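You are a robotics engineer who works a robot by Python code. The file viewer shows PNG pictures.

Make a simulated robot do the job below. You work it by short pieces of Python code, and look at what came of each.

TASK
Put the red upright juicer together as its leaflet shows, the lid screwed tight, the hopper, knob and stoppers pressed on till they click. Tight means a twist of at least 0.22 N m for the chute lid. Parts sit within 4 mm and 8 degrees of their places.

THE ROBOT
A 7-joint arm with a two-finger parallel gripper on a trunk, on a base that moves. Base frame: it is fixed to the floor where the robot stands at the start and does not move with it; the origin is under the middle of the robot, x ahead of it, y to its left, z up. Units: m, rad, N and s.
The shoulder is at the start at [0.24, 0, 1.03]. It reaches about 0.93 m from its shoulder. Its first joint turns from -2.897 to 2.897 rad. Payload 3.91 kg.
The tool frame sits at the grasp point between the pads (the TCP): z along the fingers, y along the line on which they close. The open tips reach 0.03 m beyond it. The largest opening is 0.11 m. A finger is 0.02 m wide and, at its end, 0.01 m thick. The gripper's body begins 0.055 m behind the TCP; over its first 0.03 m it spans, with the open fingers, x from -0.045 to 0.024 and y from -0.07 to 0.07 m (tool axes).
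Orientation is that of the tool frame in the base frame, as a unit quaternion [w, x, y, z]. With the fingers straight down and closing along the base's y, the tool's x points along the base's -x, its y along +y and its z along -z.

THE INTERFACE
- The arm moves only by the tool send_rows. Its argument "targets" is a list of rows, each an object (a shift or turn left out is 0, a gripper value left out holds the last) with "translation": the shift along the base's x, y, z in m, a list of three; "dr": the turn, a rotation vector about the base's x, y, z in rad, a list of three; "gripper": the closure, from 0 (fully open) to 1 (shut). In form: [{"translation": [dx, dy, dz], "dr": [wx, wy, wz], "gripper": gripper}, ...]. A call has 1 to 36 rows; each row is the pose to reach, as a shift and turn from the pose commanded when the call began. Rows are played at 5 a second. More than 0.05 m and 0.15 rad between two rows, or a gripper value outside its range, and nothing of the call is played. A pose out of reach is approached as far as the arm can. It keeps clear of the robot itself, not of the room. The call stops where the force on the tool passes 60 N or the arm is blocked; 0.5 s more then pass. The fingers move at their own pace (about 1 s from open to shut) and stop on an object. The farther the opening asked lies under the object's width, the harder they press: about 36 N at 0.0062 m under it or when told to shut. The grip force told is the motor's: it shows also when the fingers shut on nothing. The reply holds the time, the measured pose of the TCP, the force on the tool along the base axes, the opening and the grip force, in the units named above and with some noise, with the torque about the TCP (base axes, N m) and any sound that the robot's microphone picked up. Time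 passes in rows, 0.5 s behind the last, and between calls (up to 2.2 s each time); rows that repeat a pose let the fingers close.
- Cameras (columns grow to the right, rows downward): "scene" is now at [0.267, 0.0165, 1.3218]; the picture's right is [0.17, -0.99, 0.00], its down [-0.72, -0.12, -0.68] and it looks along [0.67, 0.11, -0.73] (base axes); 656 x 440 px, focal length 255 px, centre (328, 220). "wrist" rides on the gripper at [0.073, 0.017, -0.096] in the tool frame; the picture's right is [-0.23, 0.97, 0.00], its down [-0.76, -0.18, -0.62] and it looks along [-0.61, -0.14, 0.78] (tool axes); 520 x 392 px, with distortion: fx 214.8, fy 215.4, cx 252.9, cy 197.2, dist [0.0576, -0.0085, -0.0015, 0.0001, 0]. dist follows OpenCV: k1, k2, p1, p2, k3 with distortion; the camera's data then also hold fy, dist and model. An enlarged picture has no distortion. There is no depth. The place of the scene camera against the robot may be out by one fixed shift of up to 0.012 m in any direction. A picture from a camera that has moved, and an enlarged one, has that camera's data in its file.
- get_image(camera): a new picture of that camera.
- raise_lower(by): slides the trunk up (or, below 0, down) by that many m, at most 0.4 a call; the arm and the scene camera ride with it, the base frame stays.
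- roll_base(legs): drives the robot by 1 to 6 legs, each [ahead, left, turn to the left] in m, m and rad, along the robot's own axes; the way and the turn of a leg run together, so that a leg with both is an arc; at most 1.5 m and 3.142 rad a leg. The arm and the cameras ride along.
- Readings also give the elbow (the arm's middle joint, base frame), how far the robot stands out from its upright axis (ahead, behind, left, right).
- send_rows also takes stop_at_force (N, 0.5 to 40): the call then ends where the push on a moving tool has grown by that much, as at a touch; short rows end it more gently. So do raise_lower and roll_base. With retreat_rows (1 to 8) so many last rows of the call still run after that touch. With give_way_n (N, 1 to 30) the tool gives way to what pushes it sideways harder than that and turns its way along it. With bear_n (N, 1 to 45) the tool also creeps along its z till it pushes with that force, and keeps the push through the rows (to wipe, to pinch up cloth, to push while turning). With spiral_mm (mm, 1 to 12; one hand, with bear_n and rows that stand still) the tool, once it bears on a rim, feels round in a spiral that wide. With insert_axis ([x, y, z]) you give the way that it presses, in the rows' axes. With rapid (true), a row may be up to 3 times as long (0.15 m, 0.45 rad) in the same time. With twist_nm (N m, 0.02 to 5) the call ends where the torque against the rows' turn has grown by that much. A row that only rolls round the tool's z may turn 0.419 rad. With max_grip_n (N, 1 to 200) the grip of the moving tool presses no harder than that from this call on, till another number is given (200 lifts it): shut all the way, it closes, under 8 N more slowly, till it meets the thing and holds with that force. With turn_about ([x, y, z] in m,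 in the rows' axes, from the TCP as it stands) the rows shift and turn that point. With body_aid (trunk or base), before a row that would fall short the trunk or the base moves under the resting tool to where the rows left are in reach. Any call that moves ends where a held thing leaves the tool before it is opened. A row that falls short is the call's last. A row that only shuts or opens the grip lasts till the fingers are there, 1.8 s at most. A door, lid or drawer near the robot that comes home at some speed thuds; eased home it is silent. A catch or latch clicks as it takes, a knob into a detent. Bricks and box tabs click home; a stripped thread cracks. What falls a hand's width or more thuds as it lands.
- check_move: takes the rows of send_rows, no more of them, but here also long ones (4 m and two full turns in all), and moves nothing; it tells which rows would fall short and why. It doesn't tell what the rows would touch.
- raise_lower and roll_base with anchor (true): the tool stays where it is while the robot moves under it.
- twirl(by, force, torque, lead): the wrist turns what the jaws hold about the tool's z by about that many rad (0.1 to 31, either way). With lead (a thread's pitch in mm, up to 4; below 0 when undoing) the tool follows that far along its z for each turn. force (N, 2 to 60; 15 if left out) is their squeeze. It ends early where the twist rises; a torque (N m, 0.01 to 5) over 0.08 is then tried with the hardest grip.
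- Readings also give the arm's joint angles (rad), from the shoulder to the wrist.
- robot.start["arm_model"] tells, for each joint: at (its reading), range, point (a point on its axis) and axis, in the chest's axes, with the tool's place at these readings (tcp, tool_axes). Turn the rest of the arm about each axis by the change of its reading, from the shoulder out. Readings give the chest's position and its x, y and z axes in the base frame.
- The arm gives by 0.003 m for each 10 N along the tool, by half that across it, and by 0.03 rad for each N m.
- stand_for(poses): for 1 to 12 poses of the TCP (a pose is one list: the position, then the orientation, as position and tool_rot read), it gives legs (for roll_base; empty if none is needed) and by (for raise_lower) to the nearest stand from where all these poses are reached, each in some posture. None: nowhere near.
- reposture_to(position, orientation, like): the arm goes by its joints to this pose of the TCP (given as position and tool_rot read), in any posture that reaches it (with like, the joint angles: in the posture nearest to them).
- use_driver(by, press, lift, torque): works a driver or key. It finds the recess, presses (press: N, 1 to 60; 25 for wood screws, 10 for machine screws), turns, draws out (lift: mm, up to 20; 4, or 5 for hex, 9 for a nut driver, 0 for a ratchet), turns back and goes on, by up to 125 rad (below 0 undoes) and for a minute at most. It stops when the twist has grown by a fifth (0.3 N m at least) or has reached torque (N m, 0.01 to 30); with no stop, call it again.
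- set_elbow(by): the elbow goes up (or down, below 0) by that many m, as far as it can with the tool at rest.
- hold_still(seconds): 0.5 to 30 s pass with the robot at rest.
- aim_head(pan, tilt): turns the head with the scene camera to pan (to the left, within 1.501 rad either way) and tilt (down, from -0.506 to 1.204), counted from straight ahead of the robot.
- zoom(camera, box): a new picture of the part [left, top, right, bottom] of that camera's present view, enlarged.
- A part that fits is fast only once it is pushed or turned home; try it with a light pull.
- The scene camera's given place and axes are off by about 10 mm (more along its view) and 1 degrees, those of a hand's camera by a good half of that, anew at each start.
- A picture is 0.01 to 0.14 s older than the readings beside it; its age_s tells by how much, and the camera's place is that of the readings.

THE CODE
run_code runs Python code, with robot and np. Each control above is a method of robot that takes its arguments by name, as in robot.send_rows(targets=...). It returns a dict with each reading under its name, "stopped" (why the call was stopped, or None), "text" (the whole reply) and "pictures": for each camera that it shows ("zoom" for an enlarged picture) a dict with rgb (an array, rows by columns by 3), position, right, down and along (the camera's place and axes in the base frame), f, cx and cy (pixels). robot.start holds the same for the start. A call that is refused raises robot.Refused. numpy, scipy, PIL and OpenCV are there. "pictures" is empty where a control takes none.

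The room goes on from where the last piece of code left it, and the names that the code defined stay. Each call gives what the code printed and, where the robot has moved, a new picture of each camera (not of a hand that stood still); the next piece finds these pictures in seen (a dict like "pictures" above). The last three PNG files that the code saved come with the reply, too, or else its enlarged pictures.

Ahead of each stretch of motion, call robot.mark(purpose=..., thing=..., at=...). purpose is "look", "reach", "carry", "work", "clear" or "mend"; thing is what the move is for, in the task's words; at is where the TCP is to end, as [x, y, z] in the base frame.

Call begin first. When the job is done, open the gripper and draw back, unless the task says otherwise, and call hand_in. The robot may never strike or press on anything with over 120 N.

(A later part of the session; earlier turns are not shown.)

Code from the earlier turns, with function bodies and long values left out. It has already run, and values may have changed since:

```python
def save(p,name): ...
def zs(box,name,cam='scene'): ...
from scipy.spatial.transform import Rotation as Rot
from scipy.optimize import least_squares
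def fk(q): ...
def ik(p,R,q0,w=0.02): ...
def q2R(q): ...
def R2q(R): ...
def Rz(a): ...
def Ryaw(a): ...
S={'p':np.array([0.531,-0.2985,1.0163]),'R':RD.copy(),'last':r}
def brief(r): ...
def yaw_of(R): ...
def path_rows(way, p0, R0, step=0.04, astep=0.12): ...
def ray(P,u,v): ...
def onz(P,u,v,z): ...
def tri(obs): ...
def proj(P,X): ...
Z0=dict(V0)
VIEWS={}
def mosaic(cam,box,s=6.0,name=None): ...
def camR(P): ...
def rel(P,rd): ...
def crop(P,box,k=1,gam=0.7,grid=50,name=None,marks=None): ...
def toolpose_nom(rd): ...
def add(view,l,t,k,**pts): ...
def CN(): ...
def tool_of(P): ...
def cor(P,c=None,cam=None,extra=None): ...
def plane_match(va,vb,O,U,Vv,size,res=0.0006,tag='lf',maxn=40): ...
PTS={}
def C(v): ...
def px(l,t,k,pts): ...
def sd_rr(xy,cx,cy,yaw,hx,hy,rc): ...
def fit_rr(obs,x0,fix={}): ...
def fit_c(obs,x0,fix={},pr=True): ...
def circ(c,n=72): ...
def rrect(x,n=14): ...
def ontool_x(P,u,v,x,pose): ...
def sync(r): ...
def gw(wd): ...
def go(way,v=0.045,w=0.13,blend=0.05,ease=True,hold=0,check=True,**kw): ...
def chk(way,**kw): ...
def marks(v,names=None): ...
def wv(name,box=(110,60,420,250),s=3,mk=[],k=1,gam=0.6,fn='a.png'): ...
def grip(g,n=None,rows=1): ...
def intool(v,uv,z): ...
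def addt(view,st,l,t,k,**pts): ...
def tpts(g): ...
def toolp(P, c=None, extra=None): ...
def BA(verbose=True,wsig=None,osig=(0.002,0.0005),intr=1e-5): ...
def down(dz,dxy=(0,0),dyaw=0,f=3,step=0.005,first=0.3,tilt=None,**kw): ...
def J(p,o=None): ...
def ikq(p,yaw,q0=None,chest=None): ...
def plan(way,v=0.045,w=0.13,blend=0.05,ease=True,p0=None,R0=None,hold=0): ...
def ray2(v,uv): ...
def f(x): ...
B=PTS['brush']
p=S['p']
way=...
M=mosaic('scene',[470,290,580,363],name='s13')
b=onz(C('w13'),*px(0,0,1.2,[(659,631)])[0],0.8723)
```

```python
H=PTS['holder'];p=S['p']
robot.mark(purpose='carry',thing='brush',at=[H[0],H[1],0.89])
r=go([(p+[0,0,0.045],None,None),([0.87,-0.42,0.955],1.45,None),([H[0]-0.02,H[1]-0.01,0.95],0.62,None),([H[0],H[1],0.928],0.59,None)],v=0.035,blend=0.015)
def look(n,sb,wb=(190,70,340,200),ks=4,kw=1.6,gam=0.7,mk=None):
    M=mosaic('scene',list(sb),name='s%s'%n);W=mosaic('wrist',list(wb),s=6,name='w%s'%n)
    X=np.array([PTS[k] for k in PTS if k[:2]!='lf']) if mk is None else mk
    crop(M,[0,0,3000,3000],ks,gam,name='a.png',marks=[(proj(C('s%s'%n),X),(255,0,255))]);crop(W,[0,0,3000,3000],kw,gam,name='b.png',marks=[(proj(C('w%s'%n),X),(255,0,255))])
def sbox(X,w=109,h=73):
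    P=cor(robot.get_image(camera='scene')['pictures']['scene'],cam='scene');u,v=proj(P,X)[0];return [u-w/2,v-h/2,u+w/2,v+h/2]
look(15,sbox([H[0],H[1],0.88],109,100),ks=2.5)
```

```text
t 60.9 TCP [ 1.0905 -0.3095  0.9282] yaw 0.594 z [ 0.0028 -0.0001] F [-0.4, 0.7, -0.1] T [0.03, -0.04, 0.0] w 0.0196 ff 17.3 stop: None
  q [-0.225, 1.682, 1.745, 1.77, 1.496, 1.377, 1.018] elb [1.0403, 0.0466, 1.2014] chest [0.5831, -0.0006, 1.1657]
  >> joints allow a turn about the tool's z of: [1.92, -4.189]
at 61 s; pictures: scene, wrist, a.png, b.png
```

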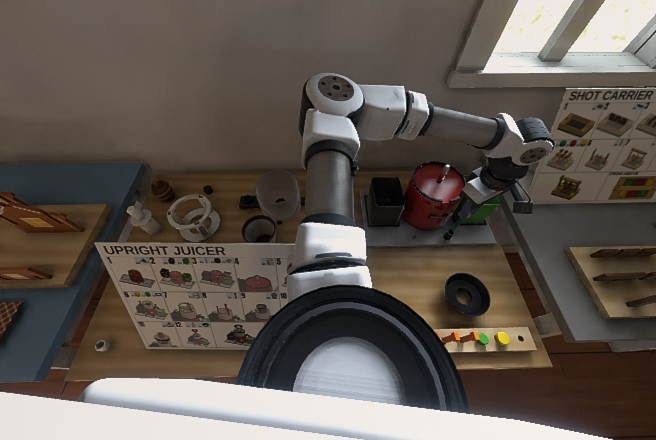

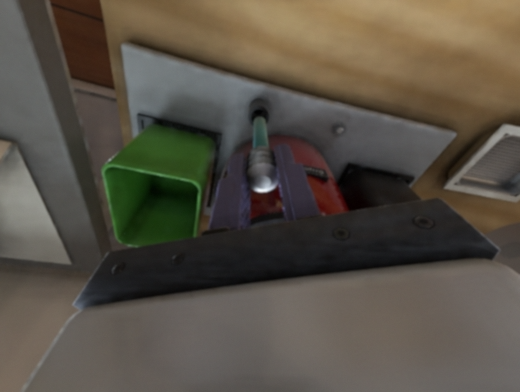

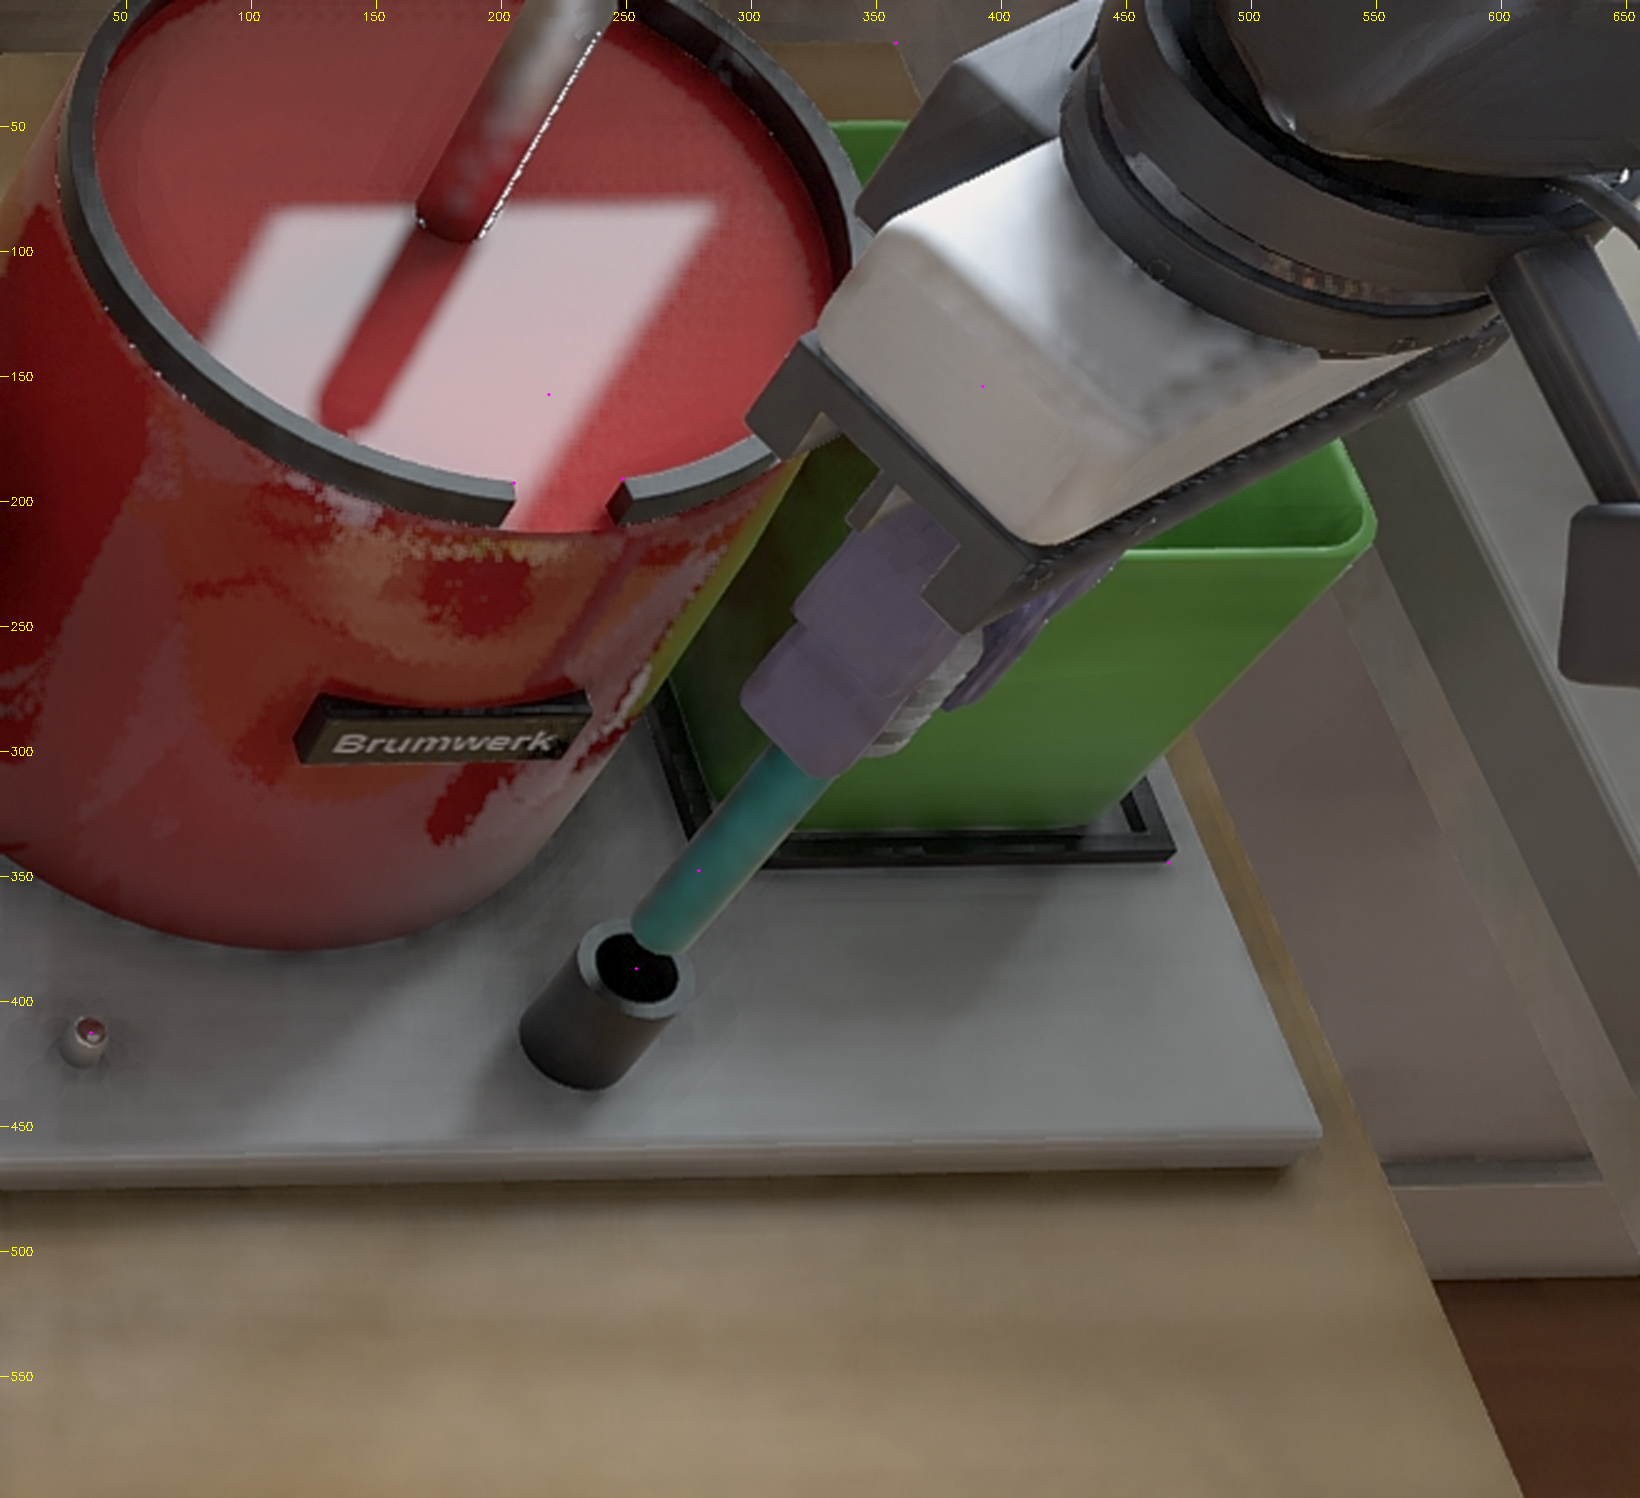

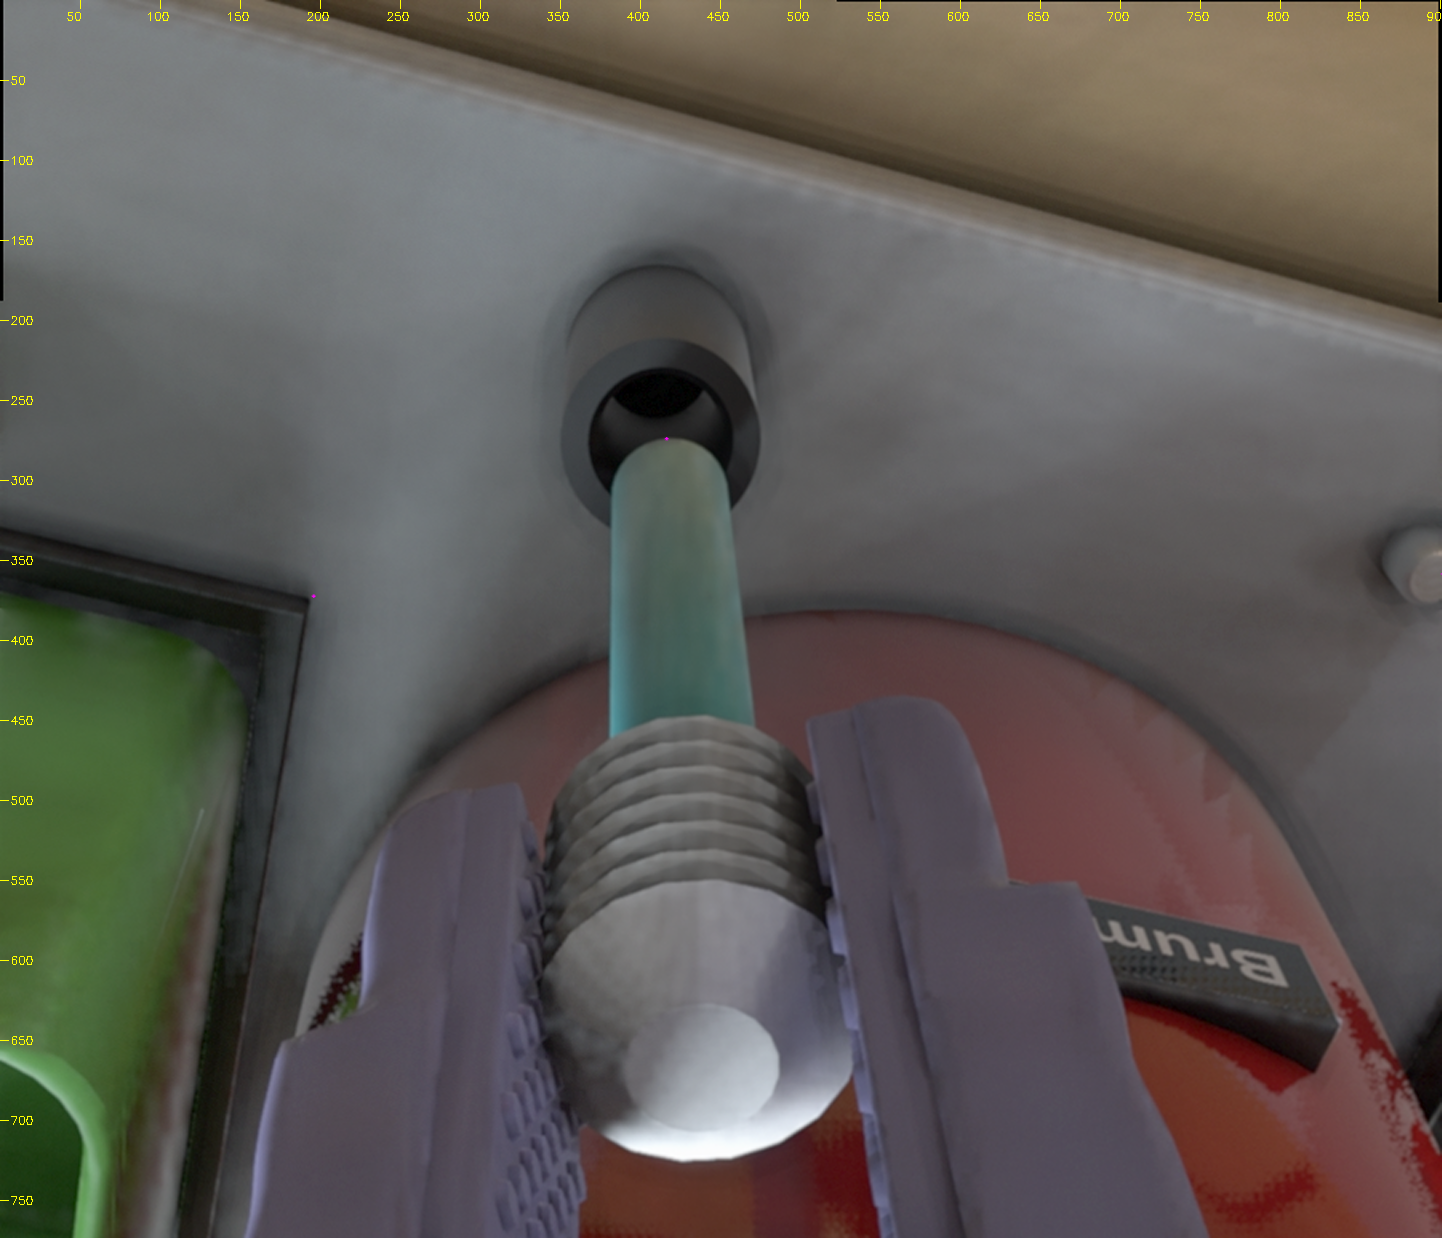

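```python
def pair(n,ks,kw,s,w): return tri([(C('s%s'%n),*px(0,0,ks,[s])[0]),(C('w%s'%n),*px(0,0,kw,[w])[0])])
t=pair(15,2.5,1.6,(662,926),(669,493));h=pair(15,2.5,1.6,(636,968),(660,440));top=onz(C('w15'),*px(0,0,1.6,[(702,1068)])[0],S['p'][2]-0.004)
print(t,h,(t[0]-h[0])*1000,top)
```

```text
(array([ 1.0912, -0.309 ,  0.816 ]), [0.0001, 0.0001]) (array([ 1.0907, -0.3099,  0.8013]), [0.0, 0.0]) [ 0.5609  0.9562 14.7393] [ 1.0899 -0.3098  0.9242]
at 61 s; pictures: none, as the robot has not moved
```

```python
r=down(0.048,(-0.0005,-0.0009),0,f=3,step=0.005,first=0.2)
```

```text
t 63.6 TCP [ 1.09   -0.3096  0.887 ] yaw 0.594 z [ 0.0026 -0.0014] F [-0.2, 0.0, 1.0] T [-0.02, 0.0, 0.01] w 0.0196 ff 16.6 stop: stopped in row 10: the force on the tool changed by as much as was asked; the commanded pose now lies on the row's line, as far along as the tool got
  q [-0.208, 1.628, 1.81, 1.751, 1.56, 1.323, 1.009] elb [1.0455, 0.0371, 1.1779] chest [0.583, -0.0006, 1.1657]
  >> joints allow a turn about the tool's z of: [1.92, -4.014]
  >> stopped in row 10: the force on the tool changed by as much as was asked; the commanded pose now lies on the row's line, as far along as the tool got
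at 64 s; pictures: scene, wrist
```

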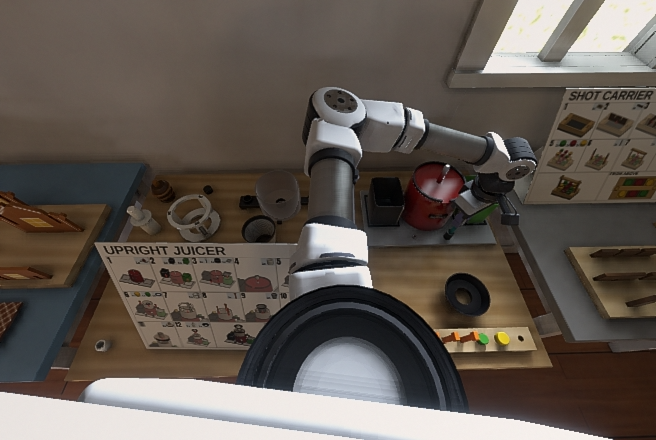

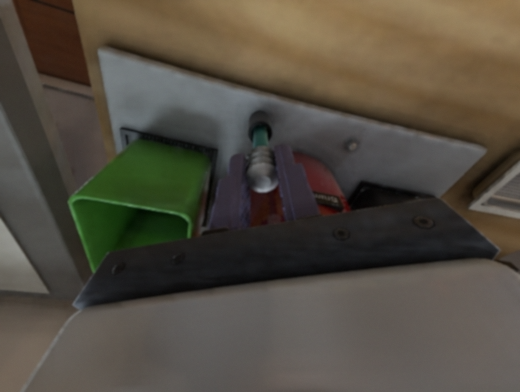

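```python
ZT=0.759
def fit_stack(v,rings,x0):
    # rings: list of (points, z or None, r0, z0); common centre
    def f(x):
        res=[]
        for i,(pts,z,r0,z0) in enumerate(rings):
            zz=z if z is not None else x[2+2*i]
            vv=v if not isinstance(pts,tuple) else pts[0];pp=pts if not isinstance(pts,tuple) else pts[1]
            res+=[(np.linalg.norm(onz(C(vv),*uv,zz)[:2]-x[:2])-x[3+2*i])*1000 for uv in pp]
            if z is not None: res.append(x[2+2*i]-z)
        return np.array(res)
    s=least_squares(f,np.r_[x0,np.ravel([[z0,r0] for _,_,r0,z0 in rings])],x_scale=0.001)
    print('centre',s.x[:2],'z,r',s.x[2:].reshape(-1,2).round(4).tolist(),'rms %.2f'%np.sqrt(np.mean(s.fun**2)));return s.x
P=lambda pts:px(250,150,2,pts)
print('frame');FR=fit_stack('s2',[(P([(693,745),(740,822),(880,865),(1050,815),(1165,695),(1184,600)]),ZT,0.056,ZT),(P([(548,560),(600,440),(720,340),(870,294),(1030,355),(1066,470),(1000,580),(800,700),(640,680),(560,610)]),None,0.056,0.84),(P([(602,560),(660,430),(790,350),(880,330),(1000,390),(1020,460),(940,600),(760,662),(650,635)]),None,0.046,0.84)],[1.08,0.41])
print('knob');KN=fit_stack('s2',[(P([(1000,277),(1040,295),(1080,280),(1097,252)]),ZT,0.014,ZT),(P([(979,232),(995,200),(1035,185),(1072,198),(1075,222),(1050,246),(1010,252)]),None,0.013,0.777)],[1.2,0.42])
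print('auger');AU=fit_stack('s2',[(P([(468,370),(530,396),(600,373),(646,312)]),ZT,0.025,ZT),(P([(363,152),(380,123),(408,115),(422,130),(405,157),(378,166)]),None,0.008,0.86)],[1.17,0.57])
print('pusher');PU=fit_stack('s2',[(P([(325,768),(380,784),(440,757),(475,700)]),ZT,0.018,ZT),(P([(66,485),(85,450),(130,433),(152,455),(135,485),(90,501)]),None,0.009,0.87),(P([(102,605),(130,655),(200,668),(300,625),(355,550),(330,492),(270,475)]),None,0.026,0.83)],[1.03,0.55])
P=lambda pts:px(920,120,2,pts)
print('bowl');BO=fit_stack('s2',[(P([(410,625),(500,675),(640,670),(750,605),(812,500)]),ZT,0.063,ZT),(P([(253,285),(300,165),(430,82),(560,62),(700,110),(786,240),(750,375),(620,455),(470,473),(330,425)]),None,0.063,0.85)],[1.17,0.2])
print('strainer',fit_c([('s2',P([(98,805),(140,700),(250,620),(340,603),(450,640),(506,745),(470,845),(150,910)]))],[1.03,0.23,0.83,0.04],fix=dict(z=0.83)))
```

```text
frame
centre [1.065  0.4494] z,r [[0.759, 0.0625], [0.8332, 0.059], [0.8319, 0.0481]] rms 0.79
knob
centre [-87.8208 -38.6181] z,r [[0.759, 97.2114], [1.4432, 96.5747]] rms 2.77
auger
centre [1.1573 0.5959] z,r [[0.759, 0.0244], [1.4432, 0.7474]] rms 0.01
pusher
centre [1.0315 0.5817] z,r [[0.759, 0.0195], [0.8721, 0.0091], [0.8287, 0.0277]] rms 0.29
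bowl
centre [1.1623 0.2089] z,r [[0.759, 0.0624], [0.8557, 0.066]] rms 1.07
{'cx': 1.0273, 'cy': 0.2365, 'z': 0.83, 'r': 0.0464} res [ 0.4 -0.9 -0.5  0.3  0.3  0.1 -1.4  0.2]
strainer [1.0273 0.2365 0.83   0.0464]
at 64 s; pictures: none, as the robot has not moved
```

```python
from scipy.ndimage import map_coordinates,gaussian_filter
def _img(v,sig=1.0):
    P=VIEWS[v]
    if P.get('_sig')!=sig: P['_g']=gaussian_filter(np.sqrt(P['rgb'].astype(np.float32)),(sig,sig,0));P['_sig']=sig
    return P['_g']
def snap(v,X,X2,w,pol=0):
    P=C(v);uv=proj(P,X);n=proj(P,X2)-uv;G=_img(v);H,W=G.shape[:2]
    return uv,n,G,H,W
def edge_pts(v,c,w,ang=(0,360),n=72,pol=0,thr=0.12,R=None):
    a=np.radians(np.linspace(ang[0],ang[1],n,endpoint=False));R=np.eye(3) if R is None else R
    e=np.c_[np.cos(a),np.sin(a),0*a]@R.T;t=np.c_[-np.sin(a),np.cos(a),0*a]@R.T;X=np.array(c[:3])+c[3]*e
    P=C(v);uv=proj(P,X);tg=proj(P,X+1e-4*t)-uv;nr=np.c_[tg[:,1],-tg[:,0]];nr/=np.linalg.norm(nr,axis=1)[:,None]
    nr*=np.sign(np.sum(nr*(proj(P,X+1e-4*e)-uv),axis=1))[:,None]
    G=_img(v);H,W=G.shape[:2];s=np.arange(-w-1,w+1.01,0.25);out=[]
    for p,d in zip(uv,nr):
        q=p+s[:,None]*d
        if q.min()<2 or q[:,0].max()>W-3 or q[:,1].max()>H-3: continue
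        pr=np.stack([map_coordinates(G[...,k],[q[:,1],q[:,0]],order=1) for k in range(3)],1);dg=(pr[8:]-pr[:-8])/2
        g=np.linalg.norm(dg,axis=1)/1.732 if pol==0 else pol*dg.mean(1)
        i=int(np.argmax(g))
        if g[i]>thr and 0<i<len(g)-1: out.append(tuple(p+s[i+4]*d))
    return out
def auto_c(specs,c,fix={},ws=(6,3,2),pr=True):
    # specs: list of (view, (a0,a1), polarity)
    c=np.array(c,float)
    for w in ws:
        ob=[(v,edge_pts(v,c,w*(1 if VIEWS[v]['cam']=='scene' else 2),ang,pol=pol)) for v,ang,pol in specs]
        c=fit_c(ob,c,fix,pr=pr and w==ws[-1])
    return c
k0=onz(C('s2'),*px(250,150,2,[(1028,218)])[0],0.777);print(k0)
KT=auto_c([('s2',(-100,100),0)],[k0[0],k0[1],0.777,0.013],fix=dict(z=0.777))
KB=auto_c([('s2',(150,290),0)],[k0[0],k0[1],ZT,0.014],fix=dict(z=ZT))
crop(VIEWS['s2'],[700,220,840,320],8,0.5,name='a.png',marks=[(proj(C('s2'),circ(KT)),(255,0,255)),(proj(C('s2'),circ(KB)),(0,255,0))]);
# hand geometry from the scene picture s4/s10: block and camera corners
p,R=toolp(VIEWS['w11'])
for nm,uv in dict(blockBL=(808,299),blockBR=(945,296),blockTR=(1032,185),blockBLback=(775,233)).items(): print(nm,ontool_x(C('s10'),*px(0,0,2,[uv])[0],-0.045 if 'back' not in nm else -0.024,(p,R)))
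p,R=toolp(VIEWS['w7'])
print('rail',[ontool_x(C('s5'),*uv,0.023,(p,R)) for uv in px(130,120,5,[(203,305),(1476,283)])])
p4,R4=toolp(VIEWS['w4'])
for uv in px(0,0,1.6,[(1622,518),(1735,485),(1562,455),(1670,343),(1730,410)]):
    o,d=ray(C('s4'),*uv);o=R4.T@(o-p4);d=R4.T@d;print('cam',o+d*(0.025-o[1])/d[1])
```

```text
[1.1948 0.4658 0.777 ]
{'cx': 1.1935, 'cy': 0.4658, 'z': 0.777, 'r': 0.0136} res rms 0.28 n 72
{'cx': 1.1951, 'cy': 0.4674, 'z': 0.759, 'r': 0.0139} res rms 0.12 n 72
blockBL [-0.045  -0.0155 -0.06  ]
blockBR [-0.045   0.0142 -0.0606]
blockTR [-0.045   0.0121 -0.0943]
blockBLback [-0.024  -0.014  -0.0581]
rail [array([ 0.023 ,  0.0552, -0.0547]), array([ 0.023 , -0.0545, -0.0549])]
cam [ 0.0857  0.025  -0.0872]
cam [ 0.103   0.025  -0.0987]
cam [ 0.0603  0.025  -0.1138]
cam [ 0.0616  0.025  -0.1524]
cam [ 0.0861  0.025  -0.1279]
at 64 s; pictures: a.png
```

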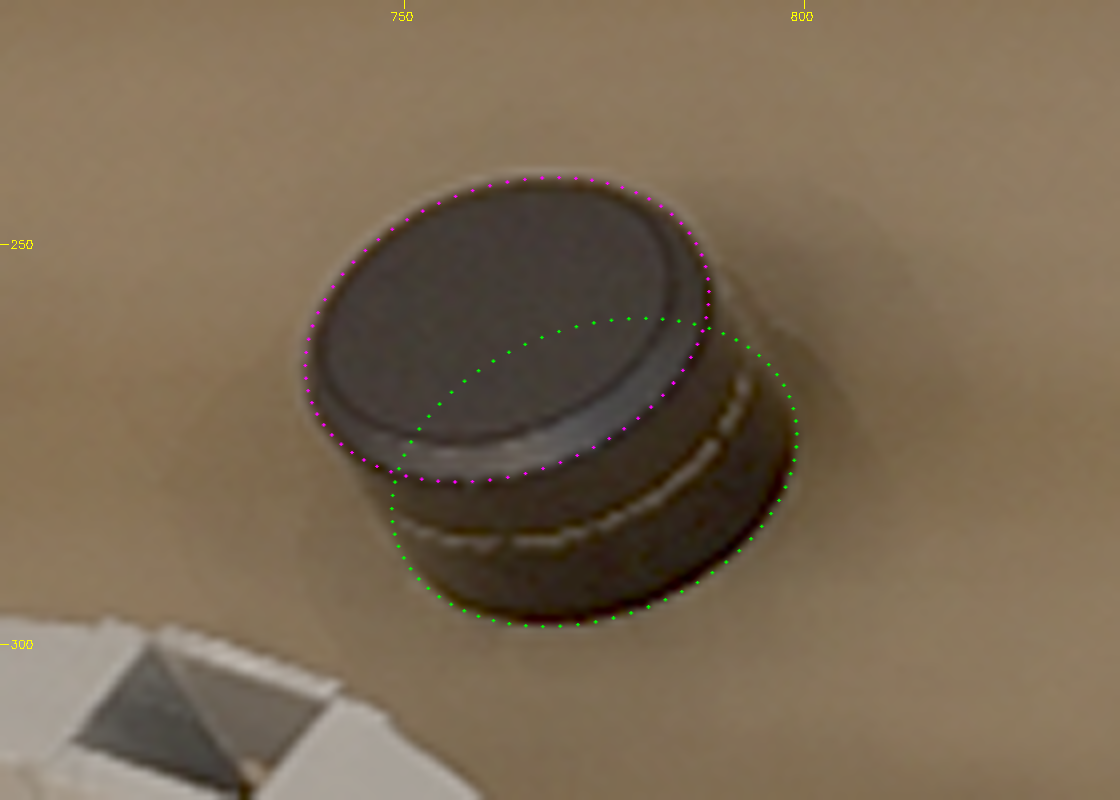

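```python
def Rl(yaw,phi): return Ryaw(yaw)@Rot.from_rotvec([0,-phi,0]).as_matrix()
PH=np.radians(15);Rk=Rl(0.55,PH);K=np.array([KB[0],KB[1],0.770]);Tk=K-0.024*Rk[:,2];print(Tk)
robot.mark(purpose='clear',thing='brush',at=[1.085,-0.305,0.96])
r=grip(gw(0.034));p=S['p']
way=[(p+[0,0,0.055],None,None),([1.07,-0.22,0.99],0.55,gw(0.05)),([1.10,0.2,0.97],Rl(0.55,0.15),None),(Tk+[-0.005,-0.01,0.11],Rk,None),(Tk+[0,0,0.045],Rk,None)]
robot.mark(purpose='reach',thing='knob',at=Tk.tolist())
r=go(way,blend=0.04)
look(16,sbox([K[0],K[1],0.80],109,100),wb=(150,50,400,230),ks=2,kw=1,mk=np.r_[circ(KB),circ([KB[0],KB[1],0.7755,0.0138])])
```

```text
[1.1898 0.4641 0.7932]
t 64.3 TCP [ 1.09   -0.3096  0.887 ] yaw 0.594 z [ 0.0027 -0.0013] F [0.3, -0.2, -0.2] T [0.02, -0.01, 0.01] w 0.0346 ff 0.0 stop: None
  q [-0.208, 1.628, 1.81, 1.752, 1.56, 1.323, 1.009] elb [1.044, 0.036, 1.1773] chest [0.5831, -0.0006, 1.1657]
  >> mean force: [0.21, 0.1, -0.09]
  >> joints allow a turn about the tool's z of: [1.92, -4.014]
t 69.3 TCP [1.1902 0.4647 0.8362] yaw 0.542 z [0.2167 0.1342] F [-0.2, 0.3, 0.2] T [-0.01, -0.02, 0.02] w 0.0502 ff 0.0 stop: None
  q [-1.309, 1.484, 1.815, 1.107, 1.642, 1.073, 2.754] elb [0.8113, 0.3347, 1.1249] chest [0.5833, -0.0006, 1.1651]
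  >> joints allow a turn about the tool's z of: [0.175, -5.76]
at 69 s; pictures: scene, wrist, a.png, b.png
```

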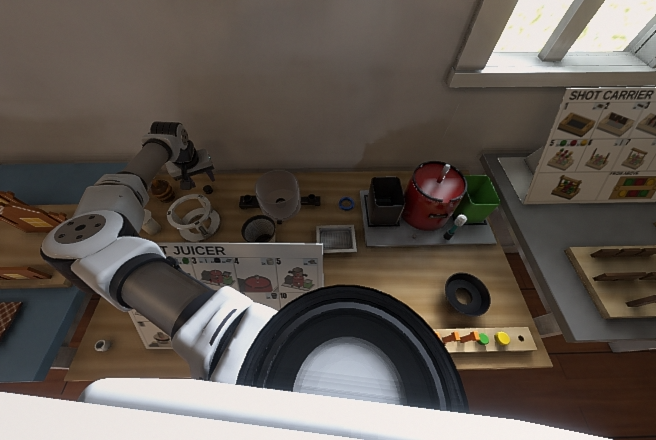

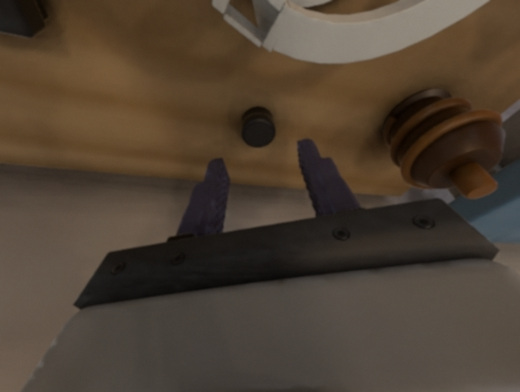

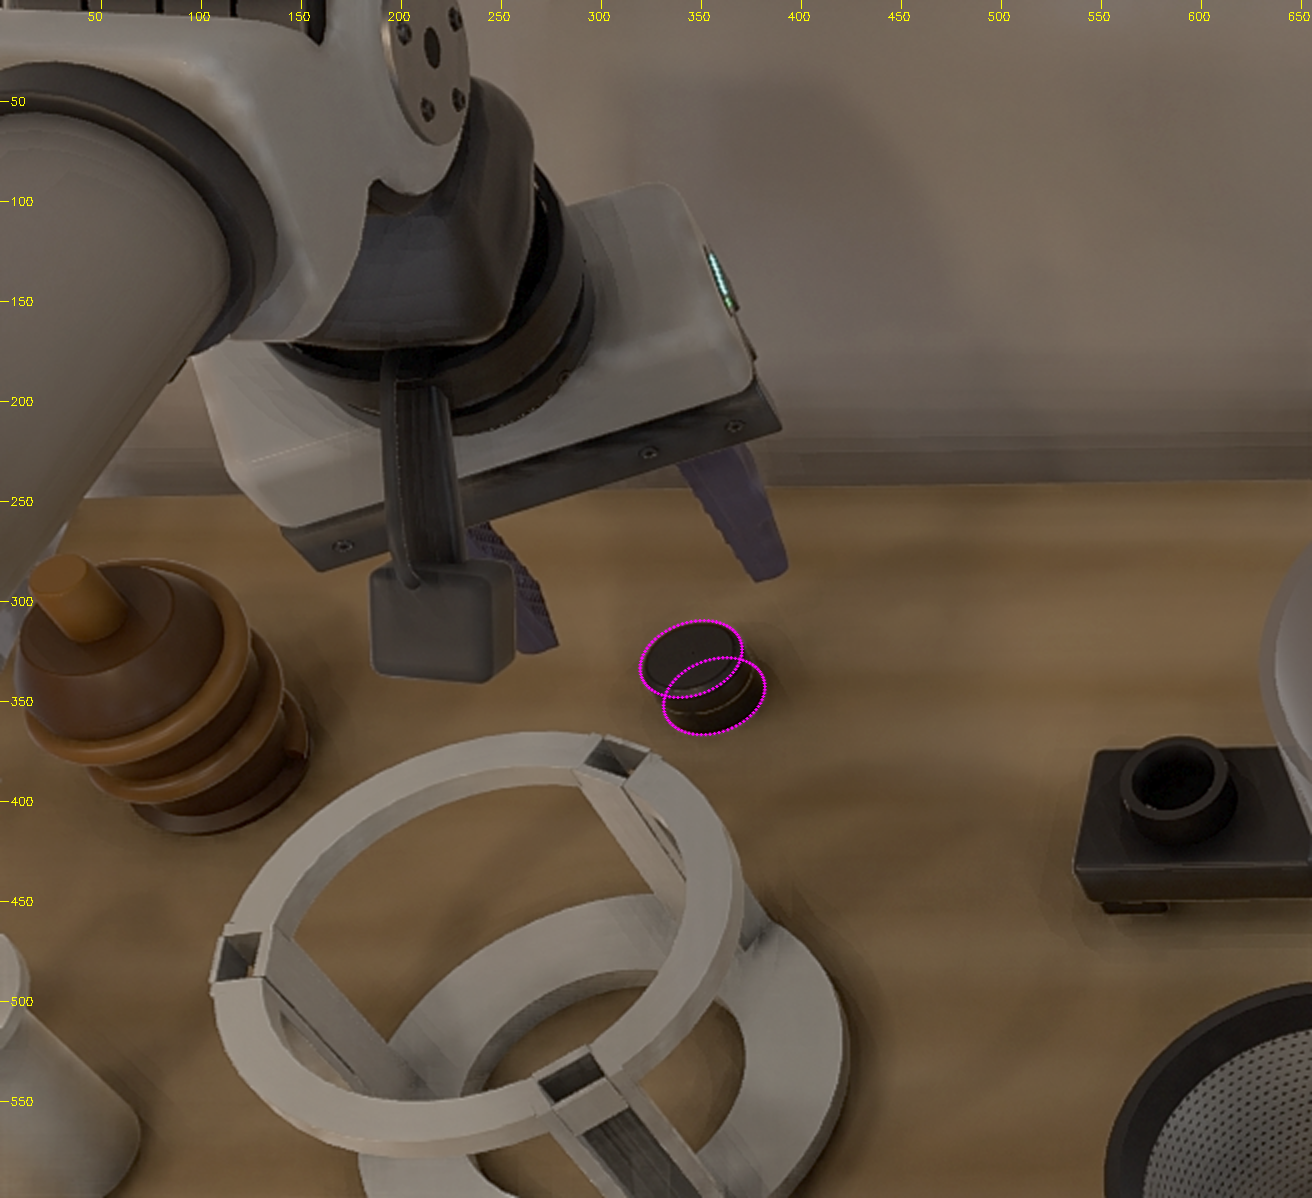

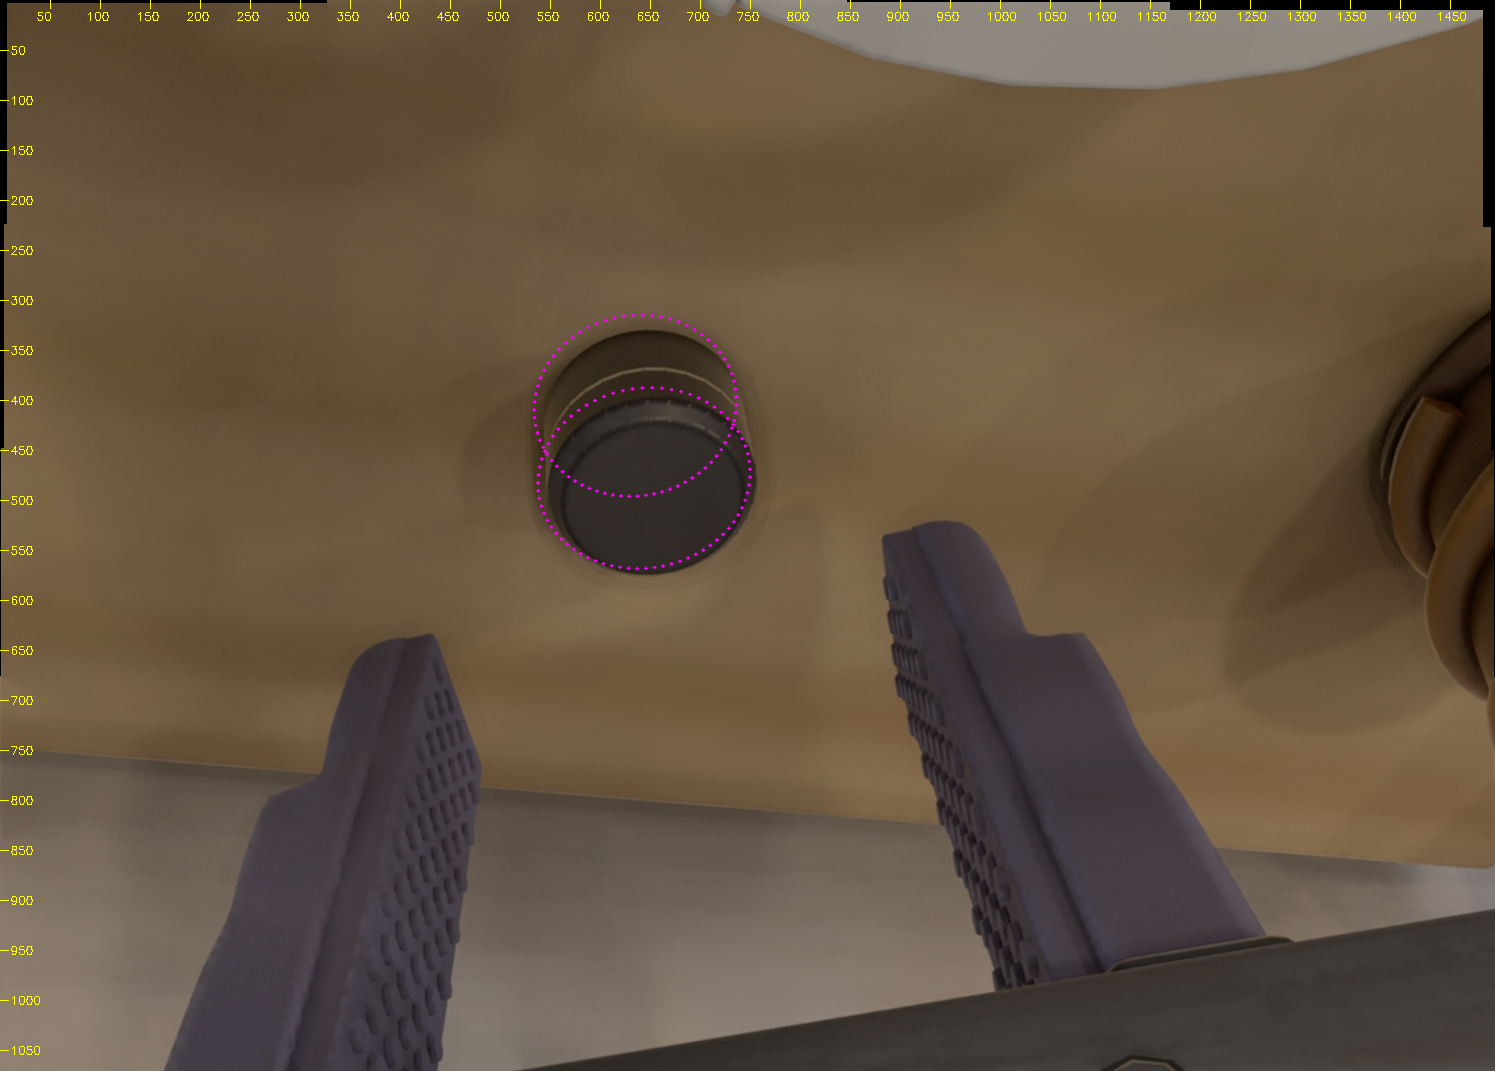

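```python
LTL=tri([(cor(Z0,cam='scene'),38,22),(C('s1'),329,235),(C('s2'),*px(0,0,2576/2640,[(84,572)])[0])])[0];LTR=tri([(C('s1'),1188,218),(C('s2'),*px(920,120,2,[(1070,952)])[0])])[0];print(LTL,LTR)
def segd(a,b,c,d):
    s=np.linspace(0,1,60)[:,None];A=a+(b-a)*s;B=c+(d-c)*s;return np.linalg.norm(A[:,None]-B[None],axis=2).min()
def armclear(q,ch=None):
    ch=np.array(S['last']['chest position']) if ch is None else ch;Rc=np.array(S['last']['chest axes']).T
    p,R,pts=fk(np.array(q));pts=pts@Rc.T+ch
    ua=pts[1]+(pts[2]-pts[1])/np.linalg.norm(pts[2]-pts[1])*0.36;fa=pts[5]+(pts[4]-pts[5])/np.linalg.norm(pts[4]-pts[5])*0.36
    return dict(elbow=pts[3].round(3),upper=round(segd(pts[1],ua,LTL,LTR),3),fore=round(segd(fa,pts[5],LTL,LTR),3),elb=round(segd(pts[3],pts[3],LTL,LTR),3),wrist=round(segd(pts[5],pts[6],LTL,LTR),3))
q=np.array(S['last']['joint angles']);print(armclear(q))
q2,e=ik(Tk-np.array(S['last']['chest position']),Rk,q,w=1.0);print(q2,e,armclear(q2))
KW=auto_c([('w16',(120,330),0)],[KB[0]+0.0007,KB[1]+0.001,ZT,0.0139],fix=dict(z=ZT))
KW2=auto_c([('w16',(-60,120),0)],[KB[0],KB[1]+0.001,0.7755,0.0137],fix=dict(z=0.7755))
crop(VIEWS['w16'],[480,280,820,620],3,0.5,name='a.png',marks=[(proj(C('w16'),circ(KW)),(255,0,255)),(proj(C('w16'),circ(KW2)),(0,255,0))]);
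```

```text
[0.8627 0.4586 1.0228] [0.9024 0.0409 1.0227]
{'elbow': array([0.81 , 0.336, 1.125]), 'upper': np.float64(0.147), 'fore': np.float64(0.083), 'elb': np.float64(0.121), 'wrist': np.float64(0.28)}
[-1.2817  1.4187  1.8425  1.0482  1.6707  1.0148  2.7619] 5.5813848346534395e-05 {'elbow': array([0.818, 0.329, 1.101]), 'upper': np.float64(0.124), 'fore': np.float64(0.056), 'elb': np.float64(0.097), 'wrist': np.float64(0.281)}
{'cx': 1.197, 'cy': 0.4692, 'z': 0.759, 'r': 0.0141} res rms 0.15 n 64
{'cx': 1.196, 'cy': 0.4688, 'z': 0.7755, 'r': 0.0135} res rms 0.18 n 72
at 69 s; pictures: a.png
```

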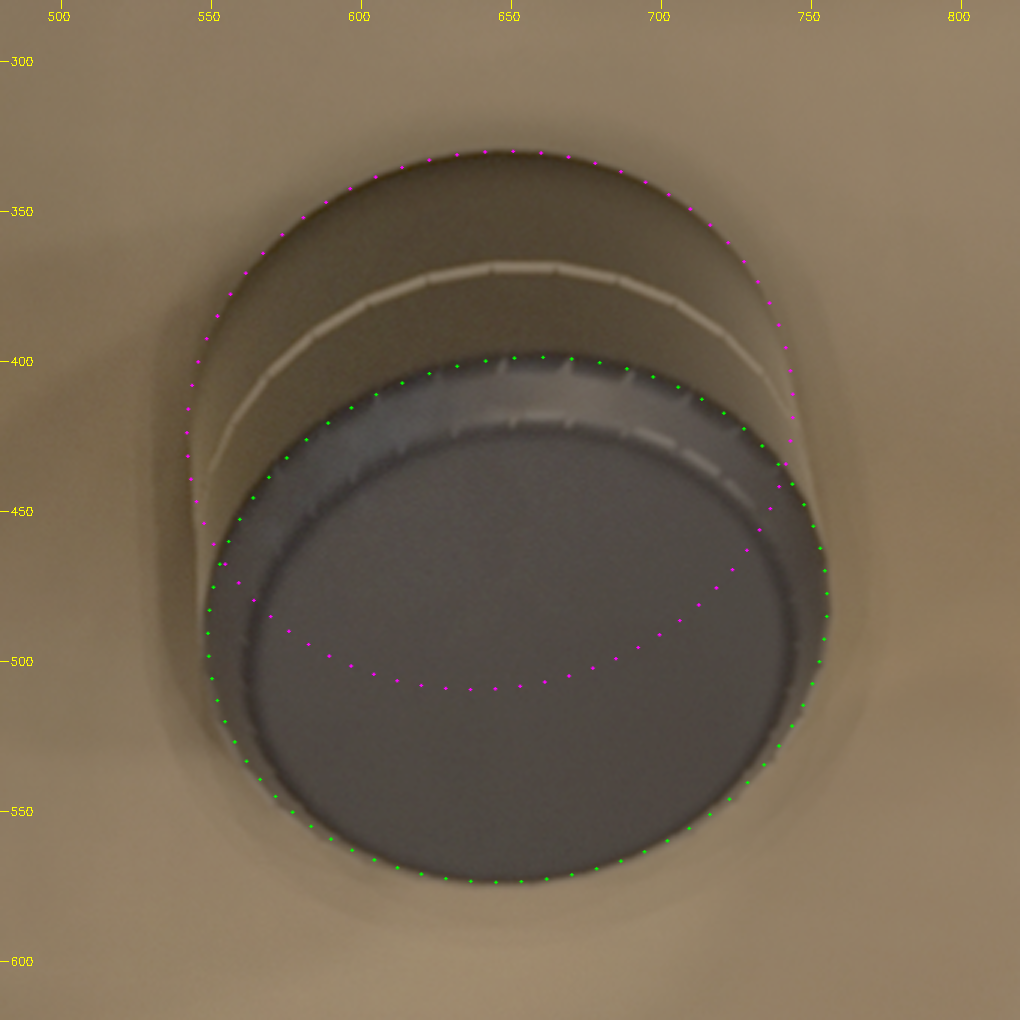

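```python
r=sync(robot.set_elbow(by=0.07))
q=np.array(S['last']['joint angles']);print(armclear(q))
q2,e=ik(Tk-np.array(S['last']['chest position']),Rk,q,w=1.0);print(q2,e,armclear(q2))
W=mosaic('wrist',[215,85,302,160],s=6,name='w17')
KW=auto_c([('w17',(120,330),0)],KW,fix=dict(z=ZT),ws=(8,4,2));KW2=auto_c([('w17',(-60,120),0)],[KW[0]-0.001,KW[1],0.7755,0.0135],fix=dict(z=0.7755))
```

```text
t 70.4 TCP [1.1901 0.4643 0.8364] yaw 0.543 z [0.2179 0.1348] F [-0.3, -0.8, 0.4] T [0.01, 0.03, 0.02] w 0.0502 ff 0.0 stop: None
  q [-1.21, 1.695, 2.206, 1.107, 1.236, 0.834, 2.789] elb [0.8376, 0.327, 1.1917] chest [0.5832, -0.0009, 1.1671]
{'elbow': array([0.838, 0.325, 1.191]), 'upper': np.float64(0.2), 'fore': np.float64(0.143), 'elb': np.float64(0.172), 'wrist': np.float64(0.278)}
[-1.179   1.6155  2.2315  1.0428  1.2584  0.7897  2.7946] 6.351425095948671e-05 {'elbow': array([0.848, 0.321, 1.162]), 'upper': np.float64(0.169), 'fore': np.float64(0.116), 'elb': np.float64(0.142), 'wrist': np.float64(0.281)}
{'cx': 1.197, 'cy': 0.4692, 'z': 0.759, 'r': 0.0142} res rms 0.16 n 65
{'cx': 1.196, 'cy': 0.4688, 'z': 0.7755, 'r': 0.0135} res rms 0.17 n 71
at 70 s; pictures: scene, wrist, 458_zoom.png, 459_zoom.png, 460_zoom.png
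```

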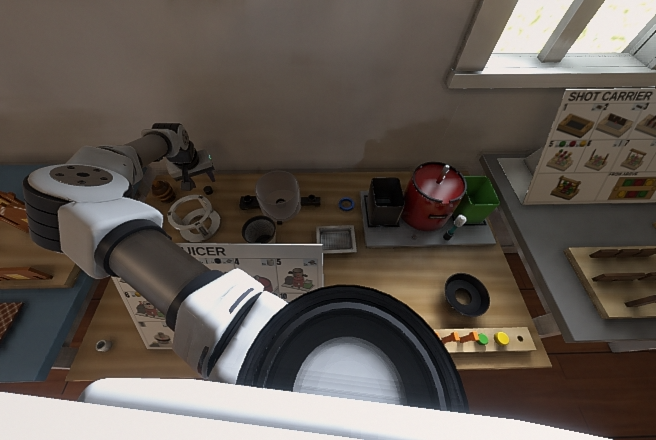

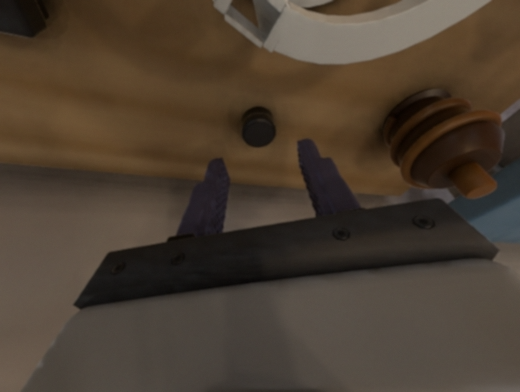

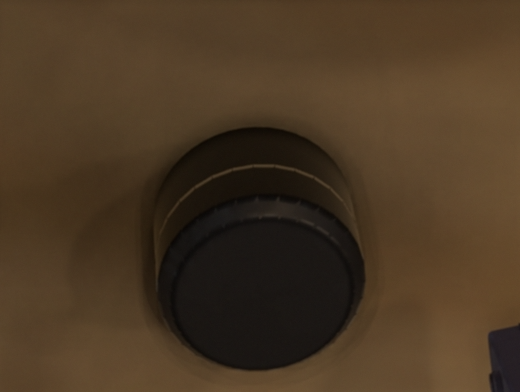

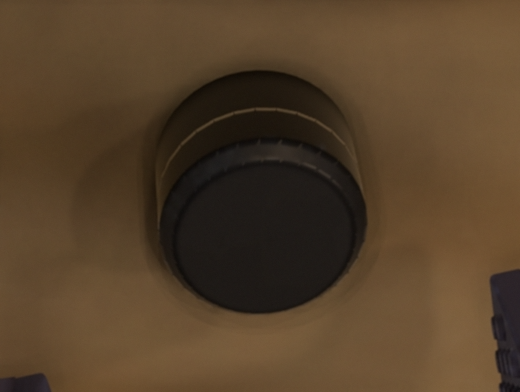

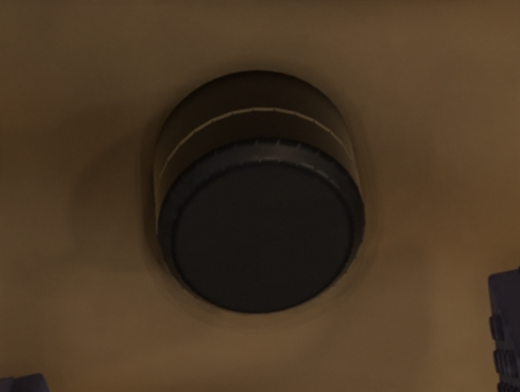

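```python
K=np.array([1.1966,0.4690,0.770]);Tk=K-0.024*Rk[:,2]
r=go([(Tk,Rk,None)],v=0.012,stop_at_force=6)
r=grip(1.0,200)
W=wv('w18',box=(200,90,340,200),s=6,k=1.5,gam=0.5,mk=[(circ([1.197,0.4692,ZT,0.014]),(255,0,255))]);
```

```text
t 72.6 TCP [1.1911 0.4648 0.793 ] yaw 0.551 z [0.2248 0.1376] F [0.1, 0.4, 0.3] T [-0.03, 0.01, 0.03] w 0.0502 ff 0.1 stop: None
  q [-1.213, 1.564, 2.131, 1.033, 1.37, 0.84, 2.779] elb [0.838, 0.3242, 1.1463] chest [0.5833, -0.0008, 1.1671]
  >> joints allow a turn about the tool's z of: [0.175, -5.934]
t 73.5 TCP [1.1911 0.4648 0.7928] yaw 0.551 z [0.2249 0.1377] F [-0.6, 0.0, -0.8] T [0.03, 0.02, 0.02] w 0.0269 ff 36.0 stop: None
  q [-1.213, 1.564, 2.131, 1.033, 1.37, 0.84, 2.779] elb [0.838, 0.3242, 1.1463] chest [0.5833, -0.0008, 1.1671]
  >> mean force: [-0.15, 0.13, 0.14]
  >> joints allow a turn about the tool's z of: [0.175, -5.934]
at 74 s; pictures: scene, wrist, a.png
```

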